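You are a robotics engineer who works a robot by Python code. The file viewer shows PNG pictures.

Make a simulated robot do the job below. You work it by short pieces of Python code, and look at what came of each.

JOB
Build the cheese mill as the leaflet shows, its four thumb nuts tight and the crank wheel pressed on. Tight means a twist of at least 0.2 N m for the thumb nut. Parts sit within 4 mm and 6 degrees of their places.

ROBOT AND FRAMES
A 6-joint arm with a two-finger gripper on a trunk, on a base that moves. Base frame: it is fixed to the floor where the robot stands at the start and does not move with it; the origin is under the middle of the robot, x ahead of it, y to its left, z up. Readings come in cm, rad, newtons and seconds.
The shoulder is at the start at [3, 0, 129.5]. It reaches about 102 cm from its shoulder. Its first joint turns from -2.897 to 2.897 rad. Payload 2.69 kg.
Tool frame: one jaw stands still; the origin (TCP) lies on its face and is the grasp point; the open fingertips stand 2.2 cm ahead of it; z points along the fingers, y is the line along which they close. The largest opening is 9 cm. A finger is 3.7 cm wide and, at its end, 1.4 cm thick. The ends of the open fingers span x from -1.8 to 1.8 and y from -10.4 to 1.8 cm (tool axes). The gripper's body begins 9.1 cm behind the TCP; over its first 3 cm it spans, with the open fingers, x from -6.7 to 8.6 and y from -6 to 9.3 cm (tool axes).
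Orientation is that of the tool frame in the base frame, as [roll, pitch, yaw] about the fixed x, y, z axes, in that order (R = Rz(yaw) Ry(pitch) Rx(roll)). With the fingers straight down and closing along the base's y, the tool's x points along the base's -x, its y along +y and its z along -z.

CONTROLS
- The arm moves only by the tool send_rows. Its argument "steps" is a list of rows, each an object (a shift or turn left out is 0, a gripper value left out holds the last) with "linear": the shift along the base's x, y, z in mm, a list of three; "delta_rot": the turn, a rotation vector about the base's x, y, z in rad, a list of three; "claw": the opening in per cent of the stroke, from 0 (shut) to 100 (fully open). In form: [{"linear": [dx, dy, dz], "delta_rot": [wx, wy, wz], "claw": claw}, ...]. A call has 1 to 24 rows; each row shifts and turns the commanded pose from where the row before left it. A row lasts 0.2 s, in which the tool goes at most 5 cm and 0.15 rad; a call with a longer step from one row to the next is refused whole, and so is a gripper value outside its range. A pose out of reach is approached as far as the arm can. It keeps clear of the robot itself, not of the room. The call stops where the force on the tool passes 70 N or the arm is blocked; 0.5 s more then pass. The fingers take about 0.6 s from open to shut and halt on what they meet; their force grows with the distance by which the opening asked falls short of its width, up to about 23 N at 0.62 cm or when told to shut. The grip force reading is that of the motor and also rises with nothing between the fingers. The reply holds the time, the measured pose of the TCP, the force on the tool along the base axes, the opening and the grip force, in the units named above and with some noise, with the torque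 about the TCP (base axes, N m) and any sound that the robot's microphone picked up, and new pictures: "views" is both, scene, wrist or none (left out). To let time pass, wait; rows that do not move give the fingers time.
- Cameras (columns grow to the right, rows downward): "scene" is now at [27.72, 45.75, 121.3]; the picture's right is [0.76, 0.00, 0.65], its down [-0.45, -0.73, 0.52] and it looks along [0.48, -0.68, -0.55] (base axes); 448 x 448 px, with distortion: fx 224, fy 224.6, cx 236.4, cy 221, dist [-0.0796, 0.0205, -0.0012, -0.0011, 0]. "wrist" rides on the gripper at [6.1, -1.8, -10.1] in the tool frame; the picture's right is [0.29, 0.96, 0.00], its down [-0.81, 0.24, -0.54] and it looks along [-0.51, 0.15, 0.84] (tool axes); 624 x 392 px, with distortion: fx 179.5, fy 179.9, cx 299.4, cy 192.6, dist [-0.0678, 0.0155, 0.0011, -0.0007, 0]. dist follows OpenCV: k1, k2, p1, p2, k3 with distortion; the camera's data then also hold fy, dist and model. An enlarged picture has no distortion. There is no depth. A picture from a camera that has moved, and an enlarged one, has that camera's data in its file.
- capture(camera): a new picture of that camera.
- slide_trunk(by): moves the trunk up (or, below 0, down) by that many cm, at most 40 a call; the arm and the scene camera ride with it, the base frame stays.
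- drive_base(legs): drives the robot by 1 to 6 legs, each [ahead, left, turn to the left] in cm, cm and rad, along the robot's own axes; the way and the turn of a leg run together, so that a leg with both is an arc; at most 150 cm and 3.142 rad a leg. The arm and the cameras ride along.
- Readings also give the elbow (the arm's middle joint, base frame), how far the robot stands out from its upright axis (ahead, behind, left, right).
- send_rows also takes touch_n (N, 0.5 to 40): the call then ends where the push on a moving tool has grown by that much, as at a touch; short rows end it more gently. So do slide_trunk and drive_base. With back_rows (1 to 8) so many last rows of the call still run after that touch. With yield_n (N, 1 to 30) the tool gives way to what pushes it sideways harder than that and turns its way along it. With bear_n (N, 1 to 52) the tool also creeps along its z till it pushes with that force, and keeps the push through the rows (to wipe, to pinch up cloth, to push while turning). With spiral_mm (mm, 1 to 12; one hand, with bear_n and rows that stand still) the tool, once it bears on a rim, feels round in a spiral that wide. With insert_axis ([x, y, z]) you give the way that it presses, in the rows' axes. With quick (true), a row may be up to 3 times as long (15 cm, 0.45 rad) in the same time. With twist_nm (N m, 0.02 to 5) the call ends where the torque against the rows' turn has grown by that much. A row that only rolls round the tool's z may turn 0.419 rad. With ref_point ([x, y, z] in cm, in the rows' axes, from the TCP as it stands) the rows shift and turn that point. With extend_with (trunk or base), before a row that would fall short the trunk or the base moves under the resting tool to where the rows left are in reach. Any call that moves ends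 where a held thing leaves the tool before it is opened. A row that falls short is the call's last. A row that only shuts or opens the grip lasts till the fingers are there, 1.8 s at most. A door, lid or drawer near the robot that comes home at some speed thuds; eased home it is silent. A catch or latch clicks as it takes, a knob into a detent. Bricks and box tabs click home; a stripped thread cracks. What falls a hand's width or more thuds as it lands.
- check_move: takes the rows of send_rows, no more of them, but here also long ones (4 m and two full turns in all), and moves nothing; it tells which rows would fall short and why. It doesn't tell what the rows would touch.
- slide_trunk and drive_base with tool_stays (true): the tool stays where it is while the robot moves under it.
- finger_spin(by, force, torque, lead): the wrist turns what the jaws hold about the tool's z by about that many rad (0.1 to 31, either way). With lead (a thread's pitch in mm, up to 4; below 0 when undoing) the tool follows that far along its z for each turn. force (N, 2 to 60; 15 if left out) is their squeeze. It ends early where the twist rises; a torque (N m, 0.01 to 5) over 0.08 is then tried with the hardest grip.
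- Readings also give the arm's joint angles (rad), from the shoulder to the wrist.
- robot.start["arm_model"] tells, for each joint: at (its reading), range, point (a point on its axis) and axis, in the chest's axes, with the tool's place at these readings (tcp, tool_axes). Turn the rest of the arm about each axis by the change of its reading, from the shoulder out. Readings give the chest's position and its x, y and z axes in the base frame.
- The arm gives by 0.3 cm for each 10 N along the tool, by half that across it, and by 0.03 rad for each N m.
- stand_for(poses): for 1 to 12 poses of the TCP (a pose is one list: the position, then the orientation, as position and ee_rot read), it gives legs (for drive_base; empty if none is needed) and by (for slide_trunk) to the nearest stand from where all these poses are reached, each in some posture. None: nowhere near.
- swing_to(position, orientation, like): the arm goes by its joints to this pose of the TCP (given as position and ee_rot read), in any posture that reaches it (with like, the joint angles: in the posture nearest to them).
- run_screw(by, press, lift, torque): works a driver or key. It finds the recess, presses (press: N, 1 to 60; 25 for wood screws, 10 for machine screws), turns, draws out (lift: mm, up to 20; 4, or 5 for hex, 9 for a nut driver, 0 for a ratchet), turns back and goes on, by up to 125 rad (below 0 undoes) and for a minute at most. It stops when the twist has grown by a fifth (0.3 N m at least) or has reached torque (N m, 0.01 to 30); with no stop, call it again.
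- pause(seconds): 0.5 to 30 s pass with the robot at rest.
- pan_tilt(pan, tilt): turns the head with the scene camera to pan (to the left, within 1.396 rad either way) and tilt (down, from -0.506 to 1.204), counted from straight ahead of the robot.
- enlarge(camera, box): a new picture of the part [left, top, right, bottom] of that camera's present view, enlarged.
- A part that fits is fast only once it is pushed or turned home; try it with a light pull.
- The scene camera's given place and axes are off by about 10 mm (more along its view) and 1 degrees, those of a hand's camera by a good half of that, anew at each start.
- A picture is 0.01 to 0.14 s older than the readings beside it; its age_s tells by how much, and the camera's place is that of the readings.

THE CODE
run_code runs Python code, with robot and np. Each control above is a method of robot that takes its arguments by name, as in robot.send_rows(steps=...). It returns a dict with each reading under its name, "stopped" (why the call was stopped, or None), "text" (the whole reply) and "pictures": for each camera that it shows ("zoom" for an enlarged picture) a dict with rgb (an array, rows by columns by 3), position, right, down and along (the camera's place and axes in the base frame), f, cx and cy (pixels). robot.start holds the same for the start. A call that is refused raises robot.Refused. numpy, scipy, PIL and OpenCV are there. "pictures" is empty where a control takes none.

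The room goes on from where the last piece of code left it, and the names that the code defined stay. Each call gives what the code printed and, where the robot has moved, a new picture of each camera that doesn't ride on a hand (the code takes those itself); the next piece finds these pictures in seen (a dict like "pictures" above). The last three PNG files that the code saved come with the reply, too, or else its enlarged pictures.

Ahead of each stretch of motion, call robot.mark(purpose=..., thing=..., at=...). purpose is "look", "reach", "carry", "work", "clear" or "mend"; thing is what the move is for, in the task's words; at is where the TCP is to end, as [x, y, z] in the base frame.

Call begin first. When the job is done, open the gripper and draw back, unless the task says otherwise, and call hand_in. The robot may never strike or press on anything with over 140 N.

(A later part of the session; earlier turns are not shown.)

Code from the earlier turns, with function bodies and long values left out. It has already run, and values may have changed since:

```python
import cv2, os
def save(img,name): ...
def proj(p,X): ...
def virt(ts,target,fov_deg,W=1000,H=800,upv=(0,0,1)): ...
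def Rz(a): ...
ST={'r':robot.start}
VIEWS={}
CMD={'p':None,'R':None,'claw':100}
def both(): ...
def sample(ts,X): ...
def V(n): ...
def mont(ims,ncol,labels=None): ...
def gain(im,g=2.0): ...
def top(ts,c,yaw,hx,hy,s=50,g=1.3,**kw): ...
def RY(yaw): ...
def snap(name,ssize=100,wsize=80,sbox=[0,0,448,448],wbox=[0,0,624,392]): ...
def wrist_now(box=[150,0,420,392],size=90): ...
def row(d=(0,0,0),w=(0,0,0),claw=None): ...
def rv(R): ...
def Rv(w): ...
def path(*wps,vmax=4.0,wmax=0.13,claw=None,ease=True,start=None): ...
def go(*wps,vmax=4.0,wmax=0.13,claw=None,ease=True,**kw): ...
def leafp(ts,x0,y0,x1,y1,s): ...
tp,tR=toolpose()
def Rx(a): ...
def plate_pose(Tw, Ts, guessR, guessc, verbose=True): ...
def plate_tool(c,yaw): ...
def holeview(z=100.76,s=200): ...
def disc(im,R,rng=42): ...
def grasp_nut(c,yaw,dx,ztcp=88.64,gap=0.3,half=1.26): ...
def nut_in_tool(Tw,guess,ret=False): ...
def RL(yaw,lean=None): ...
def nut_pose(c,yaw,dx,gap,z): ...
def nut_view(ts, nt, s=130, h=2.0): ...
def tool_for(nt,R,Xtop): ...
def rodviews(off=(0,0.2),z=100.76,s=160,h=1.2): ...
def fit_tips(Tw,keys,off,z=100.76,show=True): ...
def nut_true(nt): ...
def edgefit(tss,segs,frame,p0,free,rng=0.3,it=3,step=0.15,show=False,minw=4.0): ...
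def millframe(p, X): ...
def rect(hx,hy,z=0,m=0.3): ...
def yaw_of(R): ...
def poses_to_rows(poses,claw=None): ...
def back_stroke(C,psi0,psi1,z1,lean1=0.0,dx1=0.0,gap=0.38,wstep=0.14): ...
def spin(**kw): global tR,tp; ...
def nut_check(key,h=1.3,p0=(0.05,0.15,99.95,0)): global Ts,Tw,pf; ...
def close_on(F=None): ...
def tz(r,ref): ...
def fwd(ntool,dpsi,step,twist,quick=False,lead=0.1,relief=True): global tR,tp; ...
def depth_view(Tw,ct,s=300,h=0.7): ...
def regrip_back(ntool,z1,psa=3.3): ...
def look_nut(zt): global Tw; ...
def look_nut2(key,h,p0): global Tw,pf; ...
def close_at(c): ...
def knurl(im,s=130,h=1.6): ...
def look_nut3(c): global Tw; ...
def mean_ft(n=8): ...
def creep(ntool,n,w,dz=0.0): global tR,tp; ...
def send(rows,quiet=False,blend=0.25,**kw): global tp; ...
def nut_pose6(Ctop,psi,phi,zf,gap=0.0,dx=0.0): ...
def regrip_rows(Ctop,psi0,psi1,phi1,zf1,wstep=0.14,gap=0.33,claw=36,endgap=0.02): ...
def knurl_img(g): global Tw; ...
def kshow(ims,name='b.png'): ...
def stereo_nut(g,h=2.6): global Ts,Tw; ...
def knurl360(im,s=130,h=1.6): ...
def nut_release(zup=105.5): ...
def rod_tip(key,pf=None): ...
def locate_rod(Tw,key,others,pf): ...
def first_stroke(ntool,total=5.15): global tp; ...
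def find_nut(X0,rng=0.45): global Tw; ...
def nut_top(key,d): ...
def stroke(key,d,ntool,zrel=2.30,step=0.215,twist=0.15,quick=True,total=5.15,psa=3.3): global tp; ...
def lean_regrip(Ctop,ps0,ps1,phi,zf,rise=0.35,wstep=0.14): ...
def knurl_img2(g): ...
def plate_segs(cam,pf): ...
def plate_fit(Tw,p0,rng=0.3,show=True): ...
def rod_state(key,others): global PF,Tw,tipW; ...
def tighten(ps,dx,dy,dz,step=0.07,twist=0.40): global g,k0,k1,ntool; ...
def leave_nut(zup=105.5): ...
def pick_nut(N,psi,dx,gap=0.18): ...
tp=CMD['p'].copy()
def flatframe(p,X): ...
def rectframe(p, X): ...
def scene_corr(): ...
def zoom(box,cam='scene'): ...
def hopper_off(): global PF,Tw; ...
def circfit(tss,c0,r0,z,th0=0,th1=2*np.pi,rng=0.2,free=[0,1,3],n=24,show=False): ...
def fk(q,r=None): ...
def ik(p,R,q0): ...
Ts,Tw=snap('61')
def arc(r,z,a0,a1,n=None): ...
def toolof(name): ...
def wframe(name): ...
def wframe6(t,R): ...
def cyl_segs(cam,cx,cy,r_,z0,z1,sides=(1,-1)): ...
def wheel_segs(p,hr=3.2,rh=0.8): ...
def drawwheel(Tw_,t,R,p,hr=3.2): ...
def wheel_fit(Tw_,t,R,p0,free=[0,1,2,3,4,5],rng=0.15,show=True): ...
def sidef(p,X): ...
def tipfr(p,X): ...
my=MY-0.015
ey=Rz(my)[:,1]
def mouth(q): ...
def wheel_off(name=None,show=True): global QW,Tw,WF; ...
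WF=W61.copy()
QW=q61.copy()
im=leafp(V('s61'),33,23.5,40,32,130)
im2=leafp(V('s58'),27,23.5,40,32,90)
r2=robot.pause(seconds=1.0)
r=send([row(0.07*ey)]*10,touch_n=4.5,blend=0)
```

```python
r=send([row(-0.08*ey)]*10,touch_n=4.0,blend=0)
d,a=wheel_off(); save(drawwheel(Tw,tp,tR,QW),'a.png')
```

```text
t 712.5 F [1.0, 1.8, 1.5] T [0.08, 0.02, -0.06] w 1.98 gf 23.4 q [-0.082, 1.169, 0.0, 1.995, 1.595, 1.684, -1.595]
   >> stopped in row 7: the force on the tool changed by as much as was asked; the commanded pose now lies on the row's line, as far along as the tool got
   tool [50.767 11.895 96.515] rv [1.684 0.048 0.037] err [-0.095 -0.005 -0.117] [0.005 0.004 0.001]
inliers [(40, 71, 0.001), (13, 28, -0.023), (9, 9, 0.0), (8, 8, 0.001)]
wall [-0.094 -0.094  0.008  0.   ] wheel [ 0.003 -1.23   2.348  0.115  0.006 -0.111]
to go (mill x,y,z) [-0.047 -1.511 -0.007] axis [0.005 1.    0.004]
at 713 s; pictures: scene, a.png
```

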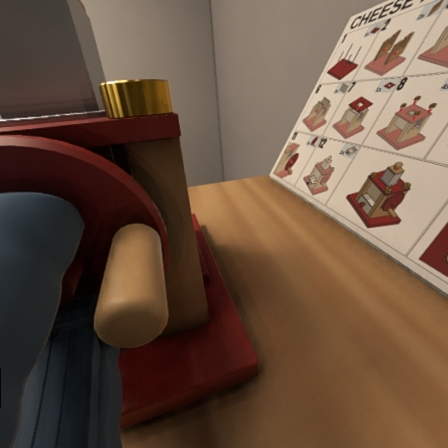

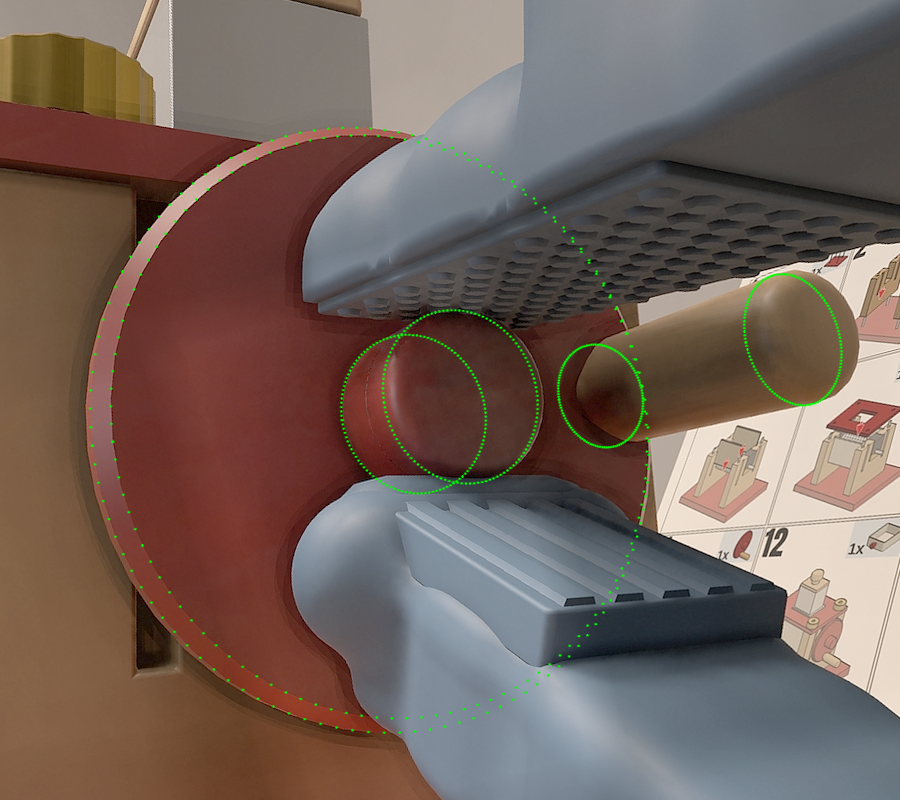

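```python
pe=CMD['p']-2.2*ey+[0,0,0.3]
robot.mark(purpose='clear',thing='crank wheel',at=[float(x) for x in pe])
r=send([row(0.08*ey,claw=36),row([0,0,0.15]),row(-0.7*ey+[0,0,0.15]),row(-0.9*ey),row(-0.68*ey)],blend=0.3)
Ts,Tw=snap('62')
both()
```

```text
t 714.1 F [-0.2, -0.8, 0.0] T [-0.05, -0.05, 0.01] w 3.19 gf 0.0 q [-0.028, 1.161, 0.0, 1.998, 1.543, 1.681, -1.597]
   tool [51.102  9.735 96.849] rv [1.681 0.039 0.042] err [ 0.087  0.023 -0.058] [ 0.002 -0.003 -0.001]
at 714 s; pictures: scene, both.png
```

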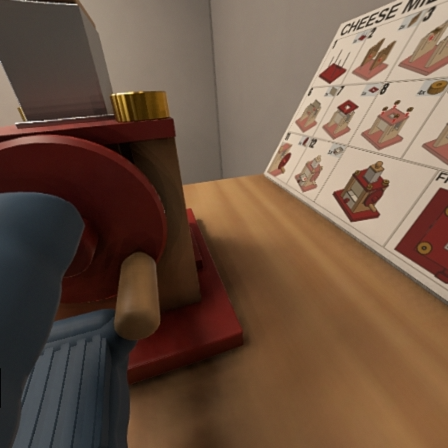

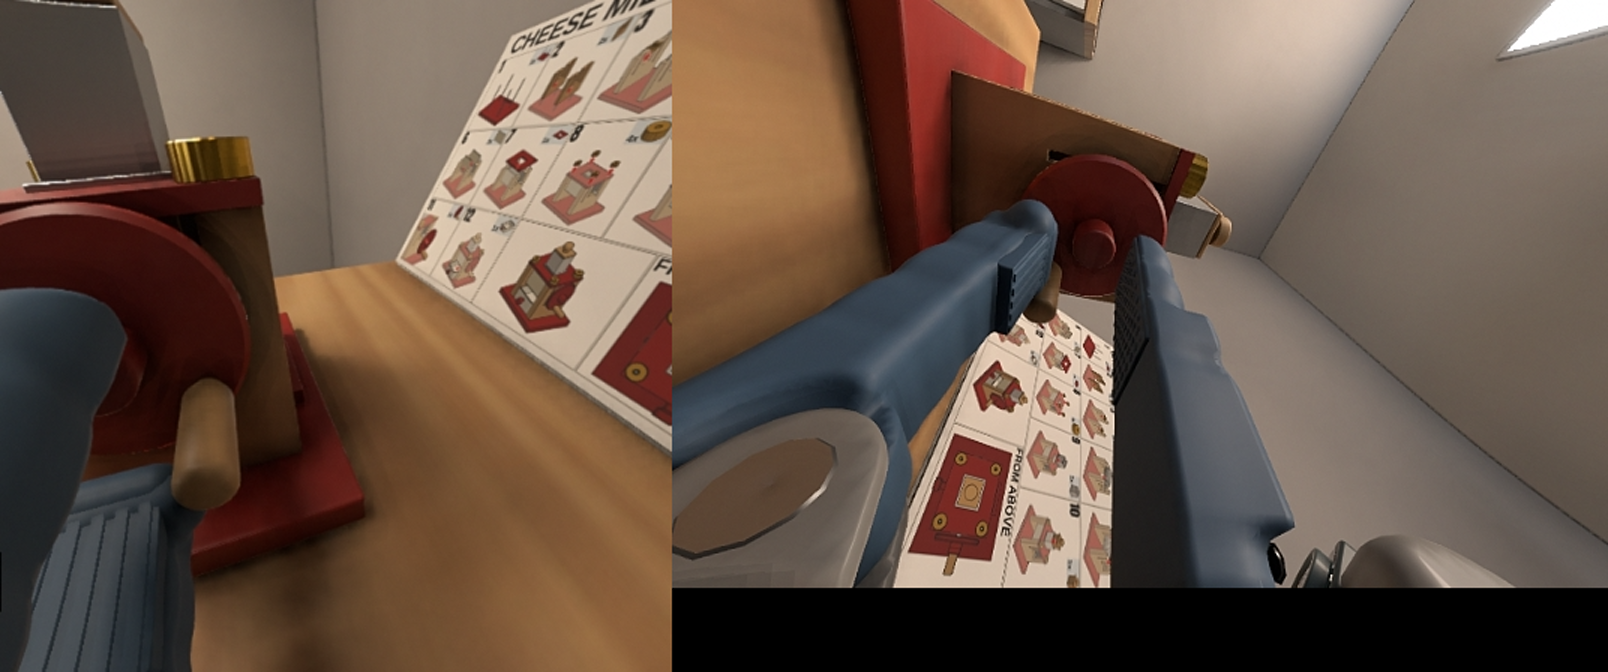

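```python
names=[k for k in VIEWS]
best=[]
for n in names:
    ts=V(n); pos=ts[0]['position']; X=np.array([[72.5,-42.5,88.4],[66,-42.5,90.3],[60.5,-46,90.3]])
    ok=(sample(ts,X[None]).sum(-1)>0).all()
    if ok: best.append((round(float(np.linalg.norm(pos-X[1])),1),n,np.round(pos,0)))
best.sort(key=lambda b:b[0]); 
for b in best[:12]: print(b)
sel=[b[1] for b in best[:6]]
save(mont([top(V(n),np.array([67,-42.5,90.35]),0,9,7,32) for n in sel],3,sel),'a.png')
```

```text
(26.4, 's19', array([ 47., -28., 100.]))
(27.2, 'w21', array([ 43., -46., 105.]))
(44.1, 's8', array([ 77.,  -3., 106.]))
(50.4, 's5', array([ 77.,   4., 107.]))
(54.5, 's4', array([ 63.,   5., 117.]))
(67.3, 'w49', array([ 60.,  21., 113.]))
(69.1, 's14', array([ 54.,  23., 109.]))
(69.1, 's22', array([ 55.,  23., 109.]))
(70.0, 's9', array([ 55.,  23., 113.]))
(71.3, 's2', array([ 50.,  20., 122.]))
(77.1, 'w44', array([ 59.,  31., 113.]))
(79.0, 's57', array([ 53.,  29., 120.]))
at 714 s; pictures: a.png
```

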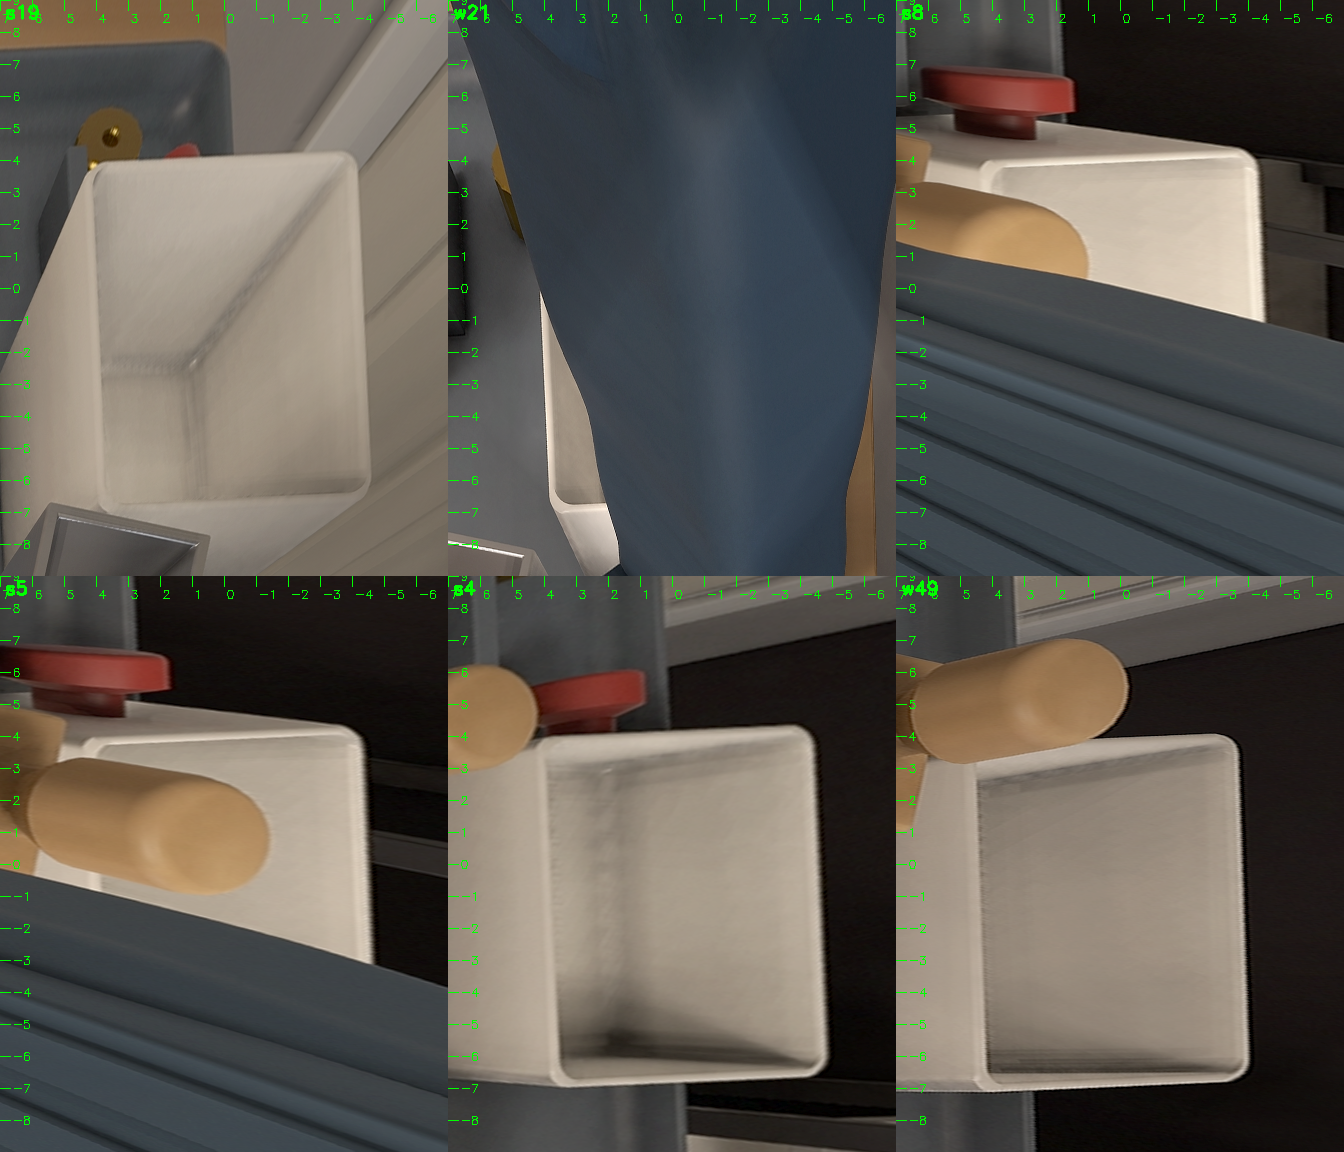

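```python
HULL=np.array([[x,y,z] for x in (-6.7,8.6) for y in (-6.3,9.3) for z in (-9.1,-16)]+[[-7.3,11,-7.3],[-7.3,4,-7.3],[-7.3,11,-13],[1.85,1.4,2.15],[-1.85,1.4,2.15],[2,-6,2.15],[-2,-6,2.15]])
def simrows(rows,q0=None,every=1,start=None):
    p,R=(CMD['p'].copy(),CMD['R'].copy()) if start is None else start; q=np.array(ST['r']['joint angles']) if q0 is None else q0
    for i,w_ in enumerate(rows):
        p=p+np.array(w_['linear'])/10; R=Rv(w_['delta_rot'])@R; q,e=ik(p,R,q); H=HULL@R.T+p
        if i%every==0 or i==len(rows)-1: print(i,np.round(p,1),np.round(q,2),'e',round(e,2),'hull low',np.round(H[H[:,2].argmin()],1),'wrist',np.round(fk(q)[0][5],0))
    return q
p0=CMD['p'].copy(); R0=CMD['R'].copy(); R1=RY(-np.pi/2+0.04); w=rv(R1@R0.T); print(w,np.linalg.norm(w))
wps=[(tuple(p0-2.9*ey+[0,0,0.5]),None),((53.5,-1,104),Rv(w*0.15)@R0),((65,-25,106.5),Rv(w*0.65)@R0),((73.0,-42.3,99.0),R1)]
rows=path(*wps,vmax=4.2,wmax=0.135,claw=42); print(len(rows))
q=simrows(rows,every=2)
print(robot.check_move(steps=rows[:24])['text'])
```

```text
[-1.348  1.231 -1.165] 2.1653826646479515
18
0 [51.1  7.7 97.3] [ 0.02  1.16  0.    2.    1.5   1.68 -1.58] e 0.0 hull low [43.3 -8.  89.2] wrist [ 52. -16.  95.]
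2 [ 52.8   1.3 102.1] [ 0.17  0.94  0.    2.14  1.47  1.54 -1.38] e 0.0 hull low [57.9 -8.5 95.3] wrist [ 51. -22. 103.]
4 [ 55.3  -4.8 104.4] [ 0.29  0.78  0.    2.17  1.44  1.37 -1.12] e 0.0 hull low [55.9 -4.1 97.8] wrist [ 51. -28. 110.]
6 [ 58.1 -10.7 105. ] [ 0.37  0.67  0.    2.14  1.37  1.19 -0.85] e 0.0 hull low [ 57.7 -11.2  98.4] wrist [ 51. -31. 115.]
8 [ 61.  -16.6 105.6] [ 0.41  0.59  0.    2.06  1.24  1.03 -0.53] e 0.0 hull low [ 59.4 -18.1  99.3] wrist [ 53. -34. 120.]
10 [ 63.8 -22.5 106.2] [ 0.43  0.56  0.    1.93  1.01  0.9  -0.15] e 0.0 hull low [ 61.1 -24.7 100.5] wrist [ 56. -36. 124.]
12 [ 66.7 -28.6 105. ] [0.43 0.61 0.   1.77 0.72 0.81 0.26] e 0.0 hull low [ 62.8 -31.1 100.2] wrist [ 60. -38. 126.]
14 [ 69.5 -34.7 102.3] [0.42 0.72 0.   1.57 0.38 0.81 0.67] e 0.0 hull low [ 64.6 -37.3  98.6] wrist [ 65. -40. 125.]
16 [ 72.3 -40.8  99.7] [0.41 0.88 0.   1.31 0.07 0.93 1.05] e 0.0 hull low [ 66.5 -43.1  97.2] wrist [ 71. -42. 123.]
17 [ 73.  -42.3  99. ] [ 0.41  0.93  0.    1.22 -0.    0.98  1.13] e 0.0 hull low [ 74.3 -40.4  96.8] wrist [ 73. -42. 123.]
every row is in reach
at 714 s; pictures: scene
```

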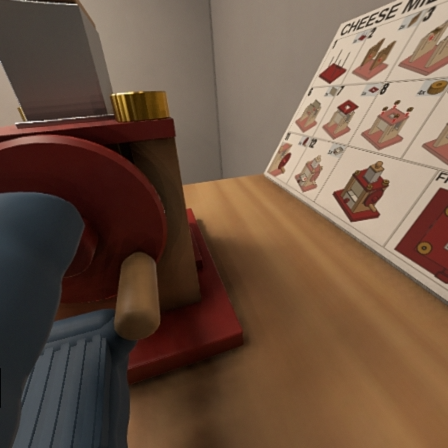

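```python
robot.mark(purpose='reach',thing='drawer',at=[73.3,-42.3,89.4])
r=send(rows,blend=0.5)
Ts,Tw=snap('63')
both()
save(np.hstack([top(Tw,np.array([67.5,-42.5,90.35]),0,9,6,45),top(Tw,np.array([67.5,-42.5,88.4]),0,9,6,45),top(Ts,np.array([67.5,-42.5,88.4]),0,9,6,45)]),'a.png')
```

```text
t 718.8 F [-0.3, -0.6, -0.8] T [-0.02, 0.01, 0.0] w 3.8 gf 0.0 q [0.408, 0.929, 0.0, 1.23, 0.003, 0.977, 1.124]
   tool [ 72.916 -42.267  98.857] rv [ 0.002  0.002 -1.533] err [-0.042  0.016 -0.071] [ 0.001  0.    -0.001]
at 719 s; pictures: scene, both.png, a.png
```

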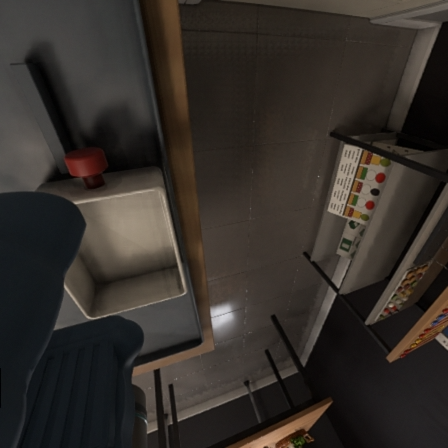

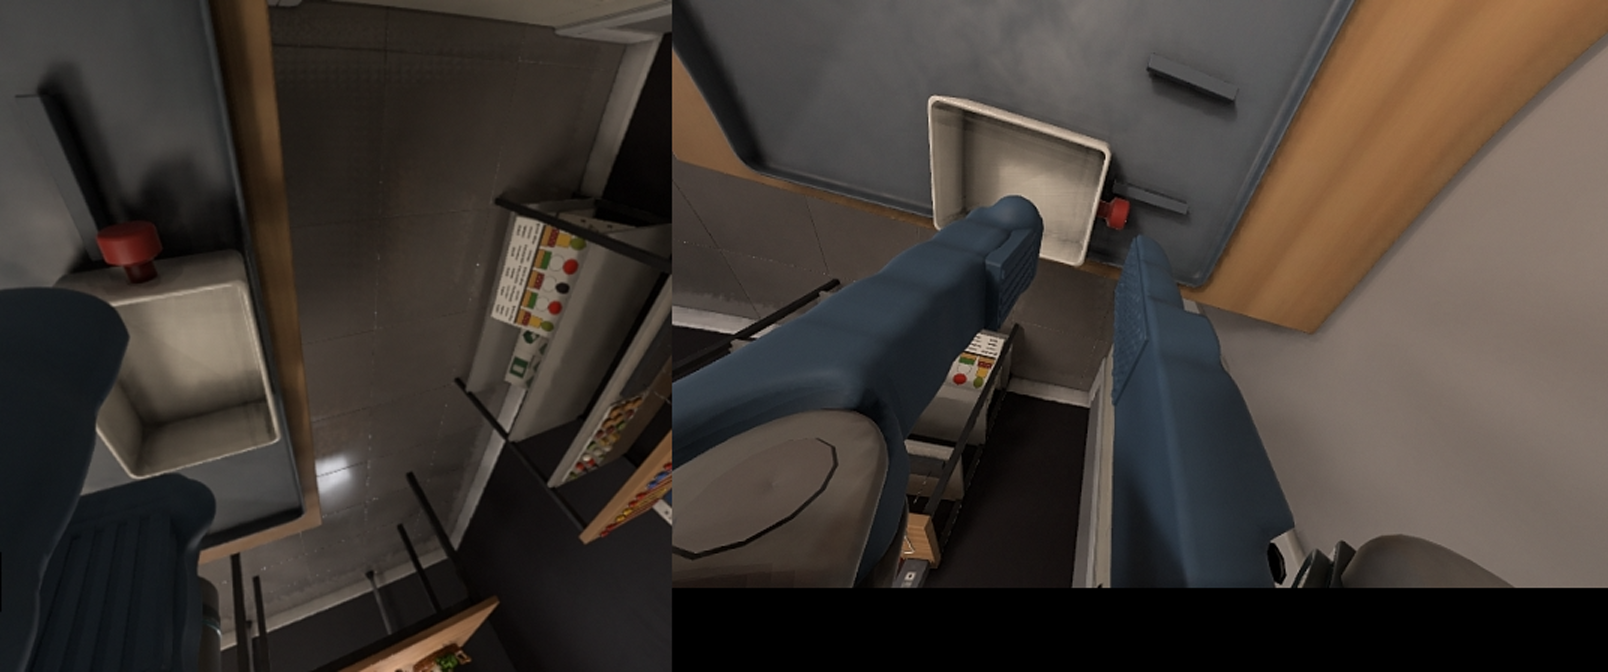

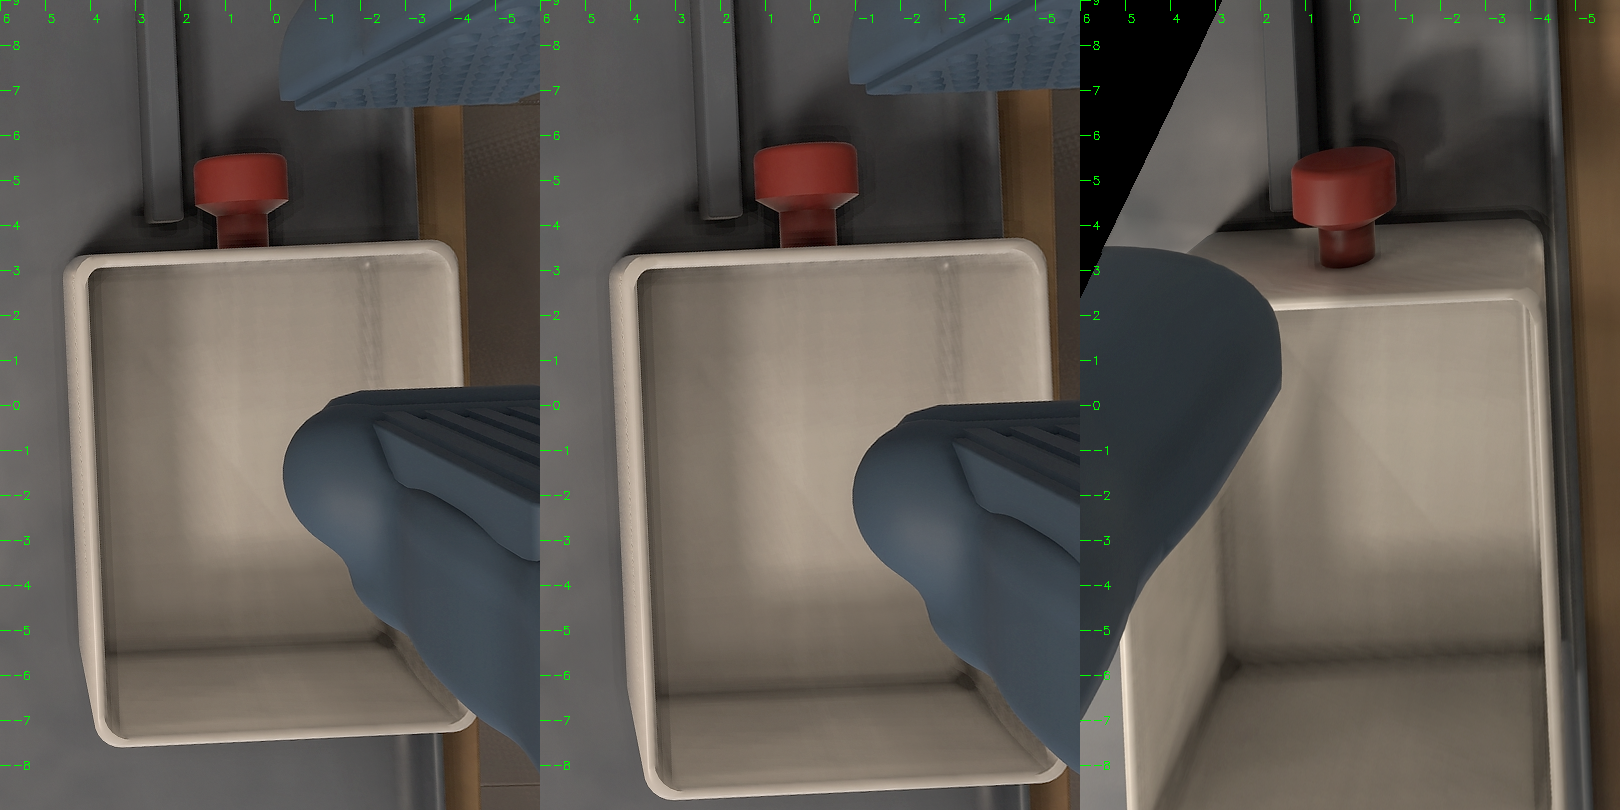

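```python
def dframe(p,X): return (X*[p[4],p[5],1])@Rz(p[3]).T+p[:3]
dsegs=[((5.4,-3.5,0),(5.4,3.5,0),(1,0,0)),((-5.4,-3.0,0),(-5.4,3.5,0),(1,0,0)),((2.6,-4.2,0),(4.8,-4.2,0),(0,1,0)),((-4.6,3.95,0),(4.6,3.95,0),(0,1,0))]
DP=edgefit([Tw],dsegs,dframe,[65.55,-42.62,90.35,0.043,1,1],[0,1,3,4,5],rng=0.15,show=True); print(DP)
c=DP[:3]
save(np.hstack([top(Tw,c+Rz(DP[3])@[6,0,88.42-90.35],DP[3],2.5,3,110),top(Ts,c+Rz(DP[3])@[6,0,88.42-90.35],DP[3],2.5,3,110)]),'a.png')
save(np.hstack([top(Tw,c,DP[3],6.5,5,60),top(Ts,c,DP[3],6.5,5,60)]),'b.png')
```

```text
inliers [(39, 39, 0.0), (43, 43, 0.0), (14, 14, 0.0), (55, 61, 0.0)]
[ 65.548 -42.649  90.35    0.045   1.015   1.009]
at 719 s; pictures: a.png, b.png
```

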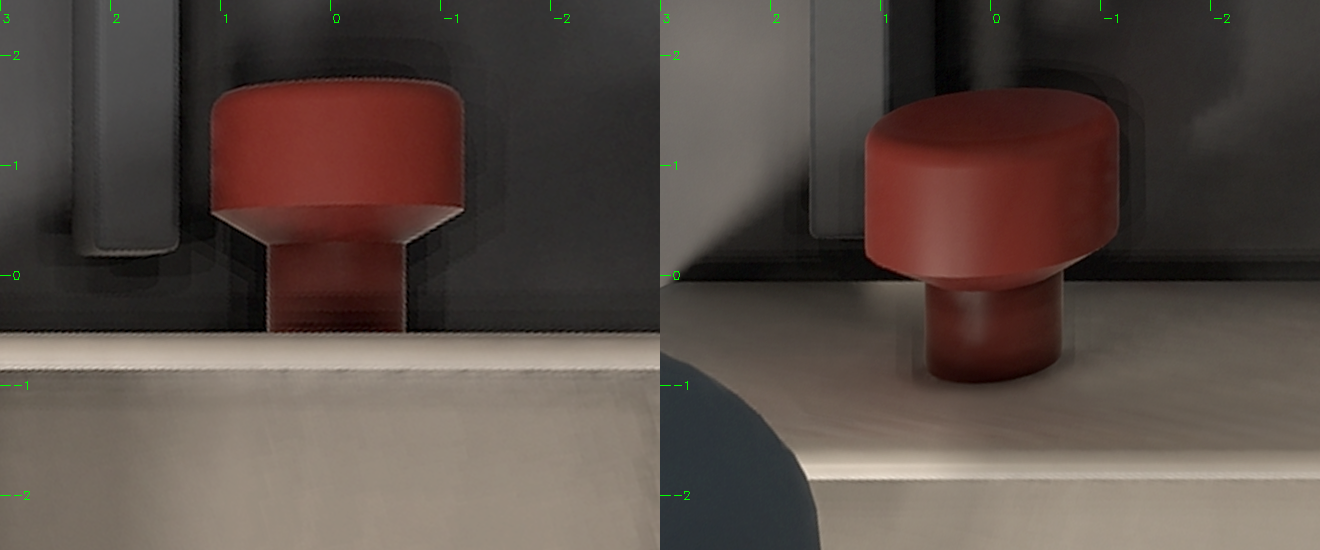

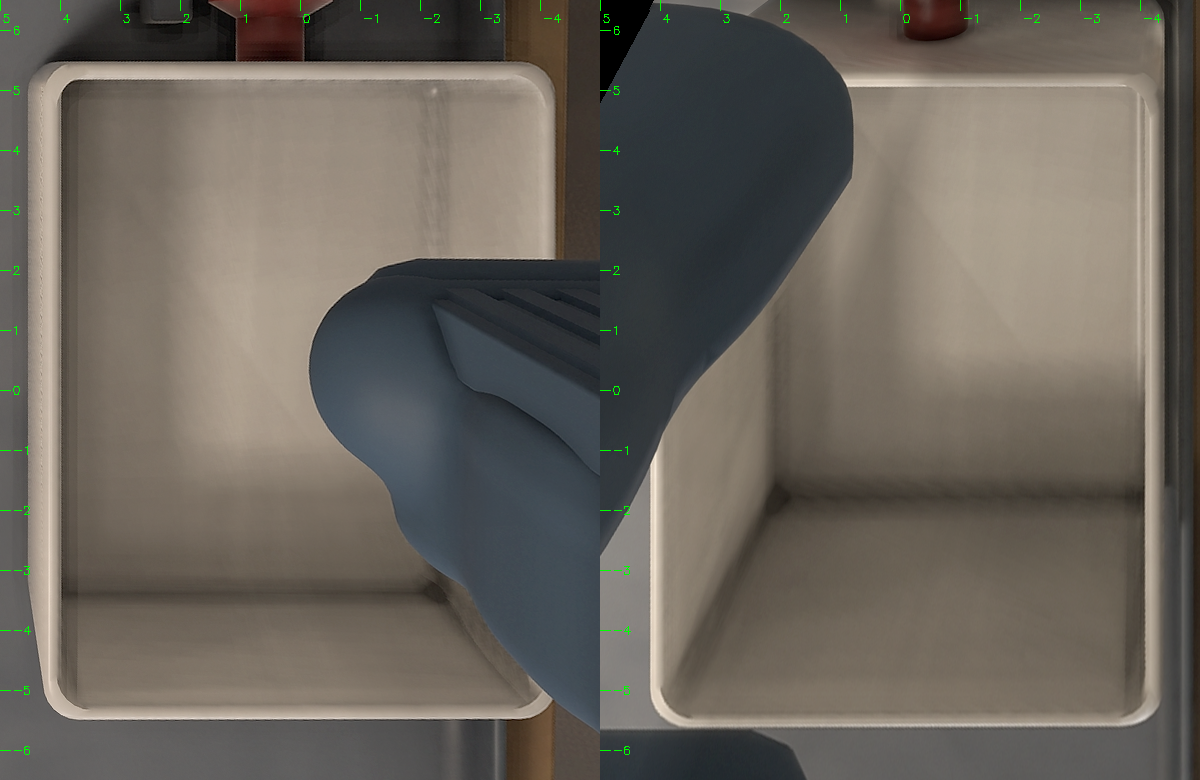

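```python
Rd=Rz(DP[3]); psi=DP[3]-np.pi/2
a=c+Rd@[7.65+0.08+0.35,-0.85,0]; b=c+Rd@[7.65+0.08+0.04,-0.85,0]; print(a,b)
r=go(((a[0],a[1],96.0),RY(psi)),((a[0],a[1],91.0),None),vmax=2.5,blend=0.25)
r=send([row((0,0,-0.5)),row((0,0,-0.5)),row((b[0]-CMD['p'][0],b[1]-CMD['p'][1],89.45-CMD['p'][2]+1.0))],touch_n=5,blend=0.25)
if not r['stopped']:
    r=send([row(claw=32),row(claw=0),row()])
Ts,Tw=snap('64')
both()
```

```text
[ 73.658 -43.137  90.35 ] [ 73.348 -43.151  90.35 ]
t 720.9 F [0.5, 0.0, 0.5] T [0.03, 0.03, -0.01] w 3.8 gf 0.0 q [0.415, 1.065, 0.0, 1.182, 0.005, 0.892, 1.107]
   tool [ 73.61  -43.123  91.266] rv [ 0.003  0.001 -1.525] err [-0.036  0.011  0.199] [ 0.002 -0.001  0.001]
t 721.9 F [-0.2, -0.8, -0.6] T [-0.01, -0.03, -0.04] w 3.8 gf 0.1 q [0.419, 1.084, 0.0, 1.19, 0.005, 0.864, 1.103]
   tool [ 73.268 -43.133  89.579] rv [ 0.002  0.001 -1.526] err [-0.06   0.014  0.097] [ 0.001 -0.     0.   ]
t 723.1 F [-0.4, -0.3, -0.1] T [-0.02, -0.1, 0.01] w 2.39 gf 22.8 q [0.419, 1.086, 0.0, 1.189, 0.007, 0.866, 1.101]
   >> mean force: [-0.01, -0.02, 0.03]
   tool [ 73.255 -43.128  89.524] rv [ 0.004  0.001 -1.525] err [-0.055  0.014  0.031] [ 0.002 -0.001  0.   ]
at 723 s; pictures: scene, both.png
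```

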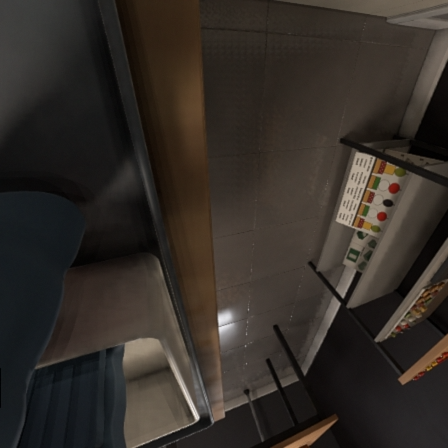

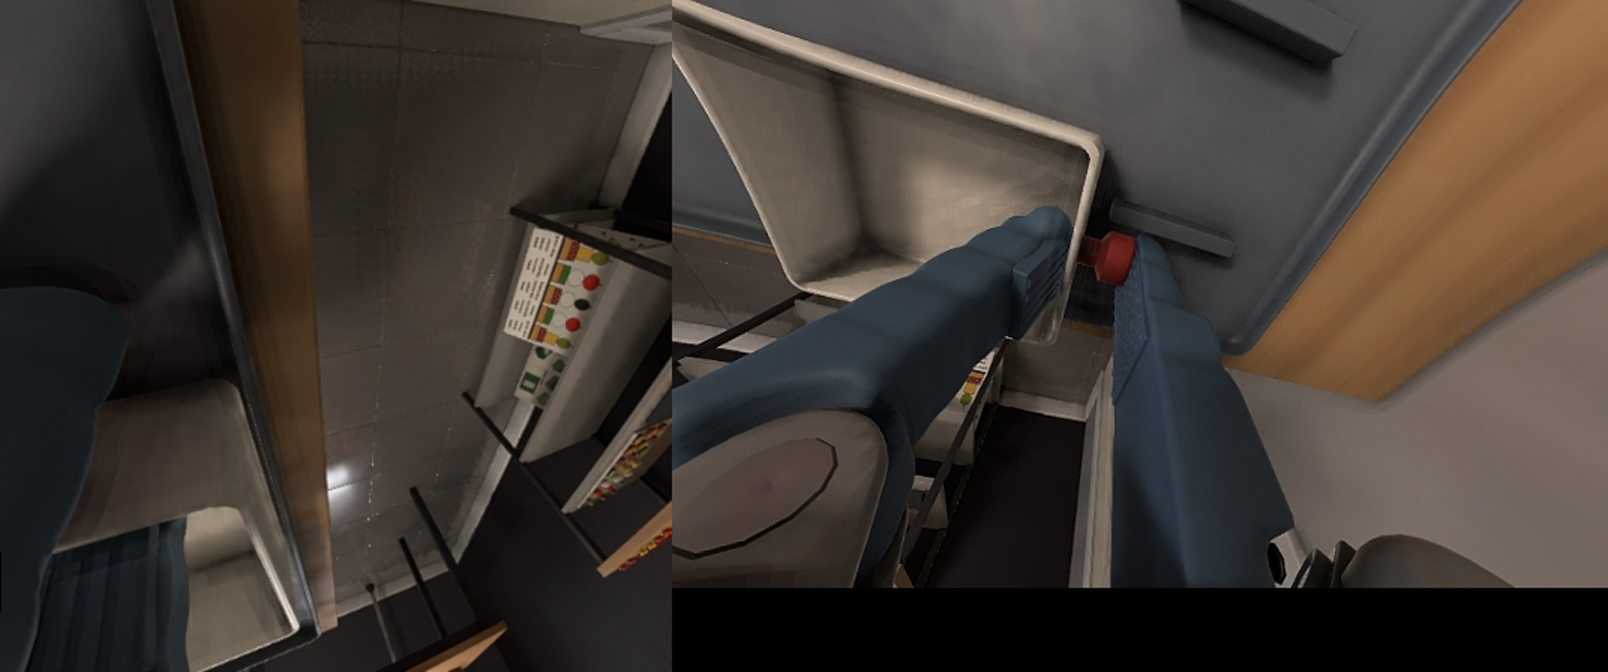

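```python
psi0=yaw_of(CMD['R']); psiD=my+np.pi/2
pC=sidef(WF,np.array([-22.3,0.85,91.5])); print(psi0,psiD,pC)
p0=CMD['p'].copy()
wps=[((p0[0],p0[1],93.5),None),((69,-35,98),RY(psi0+0.35)),((56,-12,101),RY(-0.35)),((42,7,101),RY(0.35)),((31.5,18,97),RY(0.98)),(tuple(pC+[0,-0.3,1.5]),RY(psiD-0.1)),(tuple(pC),RY(psiD))]
rows=path(*wps,vmax=4.2,wmax=0.135); print(len(rows))
DB=np.array([[0.85+a_,-7.73+b_,z] for a_ in (-4.2,0,4.2) for b_ in (-5.5,0,5.5) for z in (-0.83,3.17)])
p,R=CMD['p'].copy(),CMD['R'].copy(); q=np.array(ST['r']['joint angles'])
def boxd(P,lo,hi): return np.linalg.norm(np.maximum(0,np.maximum(lo-P,P-hi)),axis=1).min()
for i,w_ in enumerate(rows):
    p=p+np.array(w_['linear'])/10; R=Rv(w_['delta_rot'])@R; q,e=ik(p,R,q)
    P=np.vstack([DB,HULL])@R.T+p; Pm=(P-sidef(WF,np.zeros(3)))@Rz(my)
    print(i,np.round(p,1),np.round(q,2),'low',round(P[:,2].min(),1),'mill',round(min(boxd(Pm,np.array([-5.6,-12.3,86]),np.array([5.6,6.9,109])),boxd(Pm,np.array([-7.5,-10,86]),np.array([7.5,10,87.7]))),1))
```

```text
-1.525812949284348 1.6235850535221807 [27.905 22.178 91.508]
26
0 [ 73.3 -43.1  91.6] [ 0.41  1.05  0.    1.2  -0.    0.89  1.11] low 88.4 mill 46.4
1 [ 72.4 -41.4  94.4] [ 0.4   0.97  0.    1.28 -0.    0.88  1.06] low 91.3 mill 45.0
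2 [ 70.8 -38.3  96.2] [ 0.36  0.89  0.    1.41 -0.    0.84  0.96] low 93.0 mill 42.5
3 [ 69.1 -35.2  97.9] [ 0.32  0.81  0.    1.52 -0.    0.81  0.86] low 94.7 mill 38.6
4 [ 67.1 -31.6  98.4] [ 0.27  0.74  0.    1.64 -0.    0.76  0.78] low 95.3 mill 33.3
5 [ 65.  -28.   98.9] [ 0.22  0.68  0.    1.75 -0.    0.71  0.7 ] low 95.7 mill 28.1
6 [ 63.  -24.3  99.4] [ 0.16  0.63  0.    1.84 -0.01  0.67  0.63] low 96.2 mill 23.3
7 [ 60.9 -20.7  99.9] [ 0.1   0.57  0.    1.93 -0.01  0.64  0.57] low 96.7 mill 18.9
8 [ 58.9 -17.1 100.3] [ 0.03  0.53  0.    2.   -0.01  0.61  0.51] low 97.2 mill 15.2
9 [ 56.8 -13.5 100.8] [-0.05  0.49  0.    2.06 -0.01  0.59  0.45] low 97.6 mill 11.8
10 [ 54.5 -10.  101. ] [-0.13  0.45  0.    2.13 -0.01  0.57  0.41] low 97.8 mill 8.8
11 [ 52.   -6.6 101. ] [-0.21  0.42  0.    2.18 -0.01  0.54  0.37] low 97.8 mill 6.1
12 [ 49.6  -3.2 101. ] [-0.3   0.39  0.    2.23 -0.01  0.52  0.34] low 97.8 mill 3.0
13 [ 47.1   0.1 101. ] [-0.4   0.38  0.    2.26 -0.01  0.5   0.32] low 97.8 mill 0.0
14 [ 44.6   3.5 101. ] [-0.51  0.37  0.    2.29 -0.01  0.49  0.3 ] low 97.8 mill 0.0
15 [ 42.1   6.9 101. ] [-0.61  0.36  0.    2.3  -0.01  0.49  0.28] low 97.8 mill 0.0
16 [ 39.8   9.3 100.2] [-0.7   0.38  0.    2.31 -0.01  0.46  0.23] low 97.0 mill 0.5
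17 [37.6 11.6 99.3] [-0.78  0.4   0.    2.31 -0.01  0.43  0.18] low 96.2 mill 0.0
18 [35.4 14.  98.5] [-0.87  0.42  0.    2.31 -0.01  0.41  0.13] low 95.3 mill 0.5
19 [33.1 16.3 97.6] [-0.95  0.45  0.    2.3  -0.01  0.4   0.08] low 94.4 mill 0.0
20 [31.3 18.3 96.7] [-1.02  0.48  0.    2.28 -0.01  0.38  0.01] low 93.6 mill 0.8
21 [30.4 19.2 95.7] [-1.05  0.51  0.    2.27 -0.01  0.37 -0.09] low 92.6 mill 1.1
22 [29.5 20.2 94.7] [-1.08  0.54  0.    2.26 -0.01  0.35 -0.2 ] low 91.6 mill 1.6
23 [28.6 21.2 93.8] [-1.11  0.57  0.    2.24 -0.01  0.33 -0.3 ] low 90.6 mill 2.4
24 [27.9 22.  92.5] [-1.13  0.6   0.    2.23 -0.01  0.31 -0.41] low 89.3 mill 2.1
25 [27.9 22.2 91.5] [-1.13  0.63  0.    2.22 -0.01  0.29 -0.48] low 88.3 mill 1.7
at 723 s; pictures: none, as the robot has not moved
```

```python
BOX=[([-5.6,-12.3,86],[5.6,-6.9,100]),([-5.6,-6.9,86],[5.6,6.9,101.3]),([-2.6,-3,100],[2.6,3,108.5]),([-7.5,-10,86],[7.5,10,87.7])]
HD=np.array([[x,y,z] for x in np.linspace(-6.7,8.6,7) for y in np.linspace(-6.3,9.3,7) for z in (-9.1,-12,-16)]+[[x,y,-7.3] for x in (-7.3,-2) for y in (4,7,11)])
def clear(rows,pts):
    p,R=CMD['p'].copy(),CMD['R'].copy(); q=np.array(ST['r']['joint angles'])
    for i,w_ in enumerate(rows):
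        p=p+np.array(w_['linear'])/10; R=Rv(w_['delta_rot'])@R; q,e=ik(p,R,q); out=[]
        for P0 in pts:
            P=P0@R.T+p; Pm=(P-sidef(WF,np.zeros(3)))@Rz(my); out.append((round(float(P[:,2].min()),1),round(float(min(boxd(Pm,np.array(l),np.array(h)) for l,h in BOX)),1)))
        print(i,np.round(p,1),np.round(q,2),out)
wps=[((p0[0],p0[1],93.5),None),((68.5,-35.5,98),RY(psi0+0.3)),((53,-15,101),RY(-0.45)),((38,3,101),RY(0.25)),((28.8,16.5,97.5),RY(0.92)),(tuple(pC+[-0.3,-0.3,1.5]),RY(psiD-0.1)),(tuple(pC),RY(psiD))]
rows=path(*wps,vmax=4.2,wmax=0.135); print(len(rows))
clear(rows,[DB,HD])
```

```text
27
0 [ 73.3 -43.1  91.5] [ 0.41  1.06  0.    1.2  -0.    0.89  1.11] [(88.3, 49.3), (98.8, 46.5)]
1 [ 72.3 -41.5  94.4] [ 0.4   0.97  0.    1.28 -0.    0.88  1.07] [(91.3, 48.4), (101.7, 45.1)]
2 [ 70.4 -38.4  96.3] [ 0.36  0.88  0.    1.42 -0.    0.84  0.98] [(93.1, 45.7), (103.6, 42.6)]
3 [ 68.4 -35.3  98. ] [ 0.33  0.79  0.    1.54 -0.    0.8   0.89] [(94.9, 42.6), (105.3, 39.2)]
4 [ 65.9 -32.1  98.5] [ 0.29  0.72  0.    1.67 -0.    0.74  0.81] [(95.3, 39.5), (105.8, 34.5)]
5 [ 63.5 -28.9  99. ] [ 0.25  0.66  0.    1.79 -0.    0.69  0.73] [(95.8, 36.5), (106.3, 29.9)]
6 [ 61.  -25.6  99.4] [ 0.2   0.6   0.    1.9  -0.01  0.64  0.66] [(96.3, 33.7), (106.7, 25.7)]
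7 [ 58.6 -22.4  99.9] [ 0.14  0.54  0.    2.   -0.01  0.61  0.6 ] [(96.7, 31.0), (107.2, 22.2)]
8 [ 56.2 -19.2 100.4] [ 0.08  0.48  0.    2.08 -0.01  0.57  0.54] [(97.2, 28.3), (107.7, 19.4)]
9 [ 53.7 -15.9 100.9] [ 0.01  0.43  0.    2.16 -0.01  0.54  0.48] [(97.7, 25.6), (108.2, 17.0)]
10 [ 51.1 -12.8 101. ] [-0.07  0.39  0.    2.24 -0.01  0.51  0.44] [(97.8, 23.0), (108.3, 14.9)]
11 [ 48.5  -9.6 101. ] [-0.15  0.36  0.    2.3  -0.01  0.48  0.4 ] [(97.8, 20.6), (108.3, 12.8)]
12 [ 45.9  -6.5 101. ] [-0.25  0.33  0.    2.36 -0.01  0.46  0.38] [(97.8, 18.5), (108.3, 10.2)]
13 [ 43.3  -3.4 101. ] [-0.35  0.3   0.    2.4  -0.01  0.44  0.36] [(97.8, 15.5), (108.3, 8.6)]
14 [ 40.7  -0.2 101. ] [-0.47  0.28  0.    2.44 -0.01  0.42  0.35] [(97.8, 12.0), (108.3, 7.8)]
15 [ 38.1   2.9 101. ] [-0.59  0.27  0.    2.46 -0.01  0.41  0.35] [(97.8, 9.0), (108.3, 6.6)]
16 [ 36.3   5.6 100.3] [-0.68  0.29  0.    2.45 -0.01  0.39  0.32] [(97.2, 7.2), (107.6, 7.8)]
17 [34.5  8.2 99.7] [-0.78  0.32  0.    2.45 -0.01  0.38  0.28] [(96.5, 7.1), (107.0, 8.3)]
18 [32.7 10.8 99. ] [-0.87  0.35  0.    2.43 -0.01  0.37  0.24] [(95.8, 6.2), (106.3, 8.8)]
19 [30.8 13.5 98.3] [-0.95  0.38  0.    2.4  -0.01  0.36  0.2 ] [(95.1, 4.5), (105.6, 8.0)]
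20 [29.  16.1 97.6] [-1.04  0.42  0.    2.37 -0.01  0.36  0.14] [(94.4, 3.7), (104.9, 8.6)]
21 [28.6 17.5 96.7] [-1.06  0.45  0.    2.34 -0.01  0.35  0.04] [(93.5, 3.4), (104.0, 8.6)]
22 [28.3 18.7 95.7] [-1.08  0.49  0.    2.31 -0.01  0.34 -0.07] [(92.5, 3.1), (103.0, 8.6)]
23 [28.1 19.8 94.7] [-1.1   0.53  0.    2.29 -0.01  0.33 -0.18] [(91.5, 3.1), (102.0, 8.9)]
24 [27.8 21.  93.7] [-1.12  0.56  0.    2.26 -0.01  0.32 -0.29] [(90.6, 3.1), (101.0, 9.5)]
25 [27.7 22.  92.5] [-1.13  0.6   0.    2.23 -0.01  0.31 -0.41] [(89.3, 2.3), (99.8, 10.2)]
26 [27.9 22.2 91.5] [-1.13  0.63  0.    2.22 -0.01  0.29 -0.48] [(88.3, 1.7), (98.8, 10.4)]
at 723 s; pictures: none, as the robot has not moved
```

```python
pend=sidef(WF,np.array([-12.3,0.85,90.8]))
robot.mark(purpose='carry',thing='drawer',at=[float(x) for x in pend])
r=send(rows[:3],blend=0)
def drf(t,R): return lambda p,X:((X@(Rv(p[3:6])@RDT).T)+p[:3])@R.T+t
RDT=np.array([[0,1,0],[1,0,0],[0,0,-1.]])   # drawer axes in the tool
dsegs2=[((5.48,1.5,0),(5.48,3.4,0),(1,0,0)),((5.48,-3.4,0),(5.48,-2.0,0),(1,0,0)),((-5.48,-3.2,0),(-5.48,1.5,0),(1,0,0)),((-4.6,-4.24,0),(-1.0,-4.24,0),(0,1,0)),((-3.6,3.985,0),(4.6,3.985,0),(0,1,0)),((-3.6,4.24,0),(4.6,4.24,0),(0,1,0))]
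def drawer_fit(Tw_,t,R,p0,rng=0.3,show=True): return edgefit([Tw_],dsegs2[:5],drf(t,R),p0,[0,1,2,3,4,5],rng=rng,show=show)
def drawdr(Tw_,t,R,p,fov=85):
    fr=drf(t,R); v=virt(Tw_,fr(p,np.array([0.5,0,0.])),fov,W=900,H=700,upv=R[:,0]); im=gain(v['rgb'],1.3).copy()
    for A,B,n in dsegs2:
        uv=proj(v,fr(p,np.linspace(A,B,25)))
        for u in uv: cv2.circle(im,(int(u[0]*16),int(u[1]*16)),16,(0,255,0),-1,cv2.LINE_AA,4)
    return im
t,R=toolof('64'); D0=np.r_[R.T@(DP[:3]-t),0,0,0]; print(D0)
D64=drawer_fit(V('w64'),t,R,D0,rng=0.2); print(D64); im0=drawdr(V('w64'),t,R,D64)
Tw=wrist_now([0,0,624,392],80); DQ=drawer_fit(Tw,tp,tR,D64,rng=0.3); print(DQ)
save(np.hstack([im0,drawdr(Tw,tp,tR,DQ)]),'a.png')
```

```text
t 724.2 F [0.1, 0.7, -0.8] T [0.01, -0.06, -0.02] w 2.39 gf 22.9 q [0.372, 0.88, 0.0, 1.415, 0.0, 0.846, 0.974]
   tool [ 70.38  -38.577  96.41 ] rv [-0.001  0.001 -1.345] err [ 0.025 -0.13   0.145] [-0.001  0.001 -0.003]
[ 0.848 -7.73  -0.871  0.     0.     0.   ]
inliers [(9, 9, 0.008), (7, 9, -0.02), (31, 31, -0.0), (10, 10, 0.001), (46, 54, -0.0)]
[ 0.796 -7.65  -0.803  0.017 -0.001  0.004]
inliers [(9, 9, -0.005), (1, 9, 0.051), (29, 29, -0.0), (11, 12, -0.001), (47, 54, -0.0)]
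[ 0.812 -7.731 -0.935 -0.018 -0.002 -0.002]
at 724 s; pictures: scene, a.png
```

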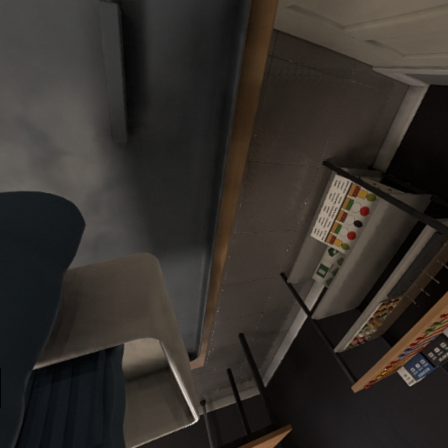

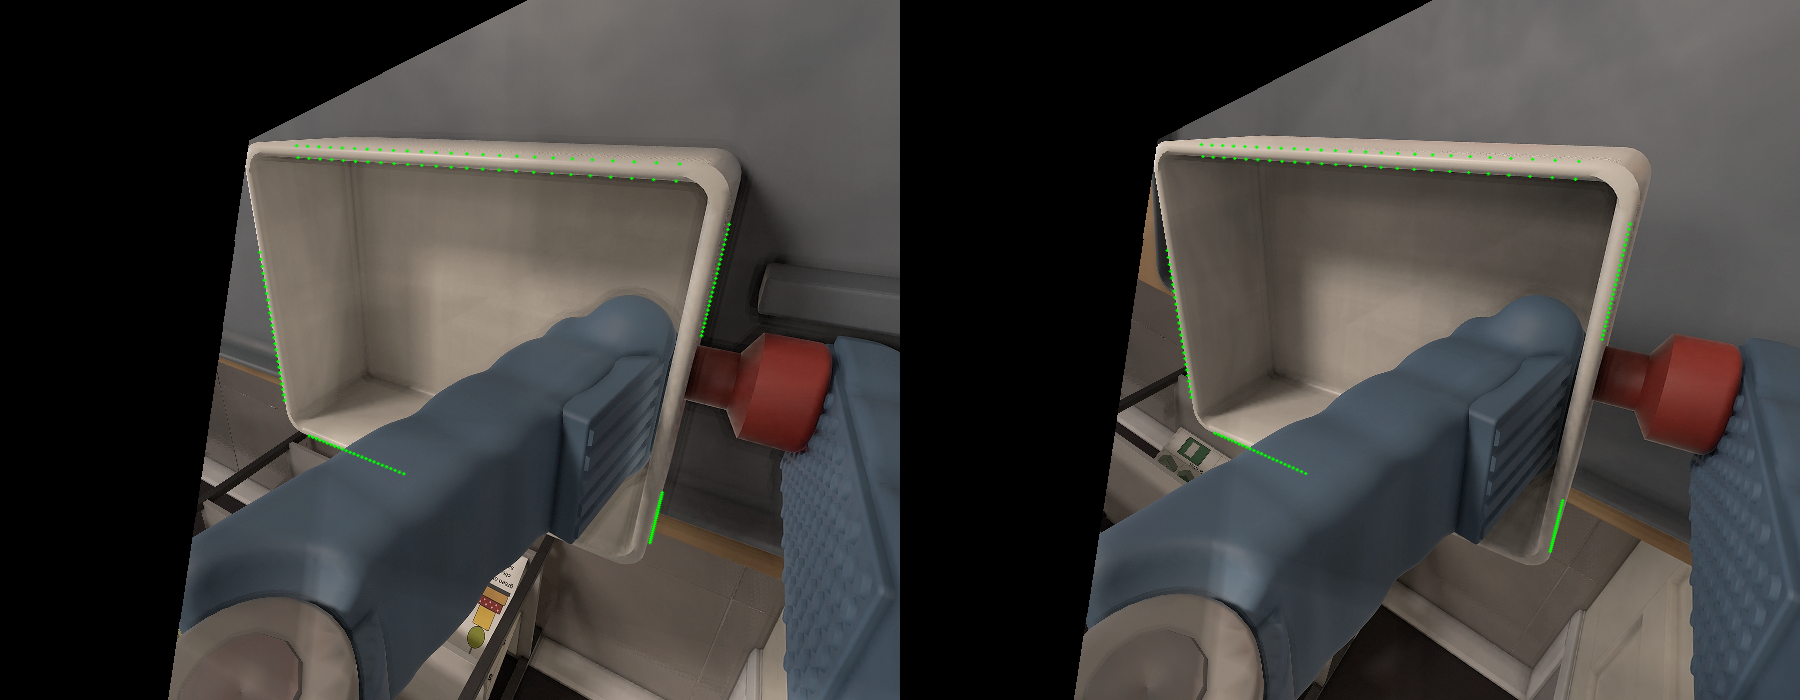

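```python
r=send(rows[3:],blend=0.5)
Ts,Tw=snap('65')
both()
```

```text
t 729.9 F [-0.4, 0.1, -1.7] T [-0.01, 0.03, -0.01] w 2.39 gf 23.0 q [-1.122, 0.618, 0.0, 2.234, 0.0, 0.288, -0.504]
   tool [28.029 22.248 91.64 ] rv [0.    0.    1.627] err [0.062 0.035 0.066] [-0.     0.     0.001]
at 730 s; pictures: scene, both.png
```

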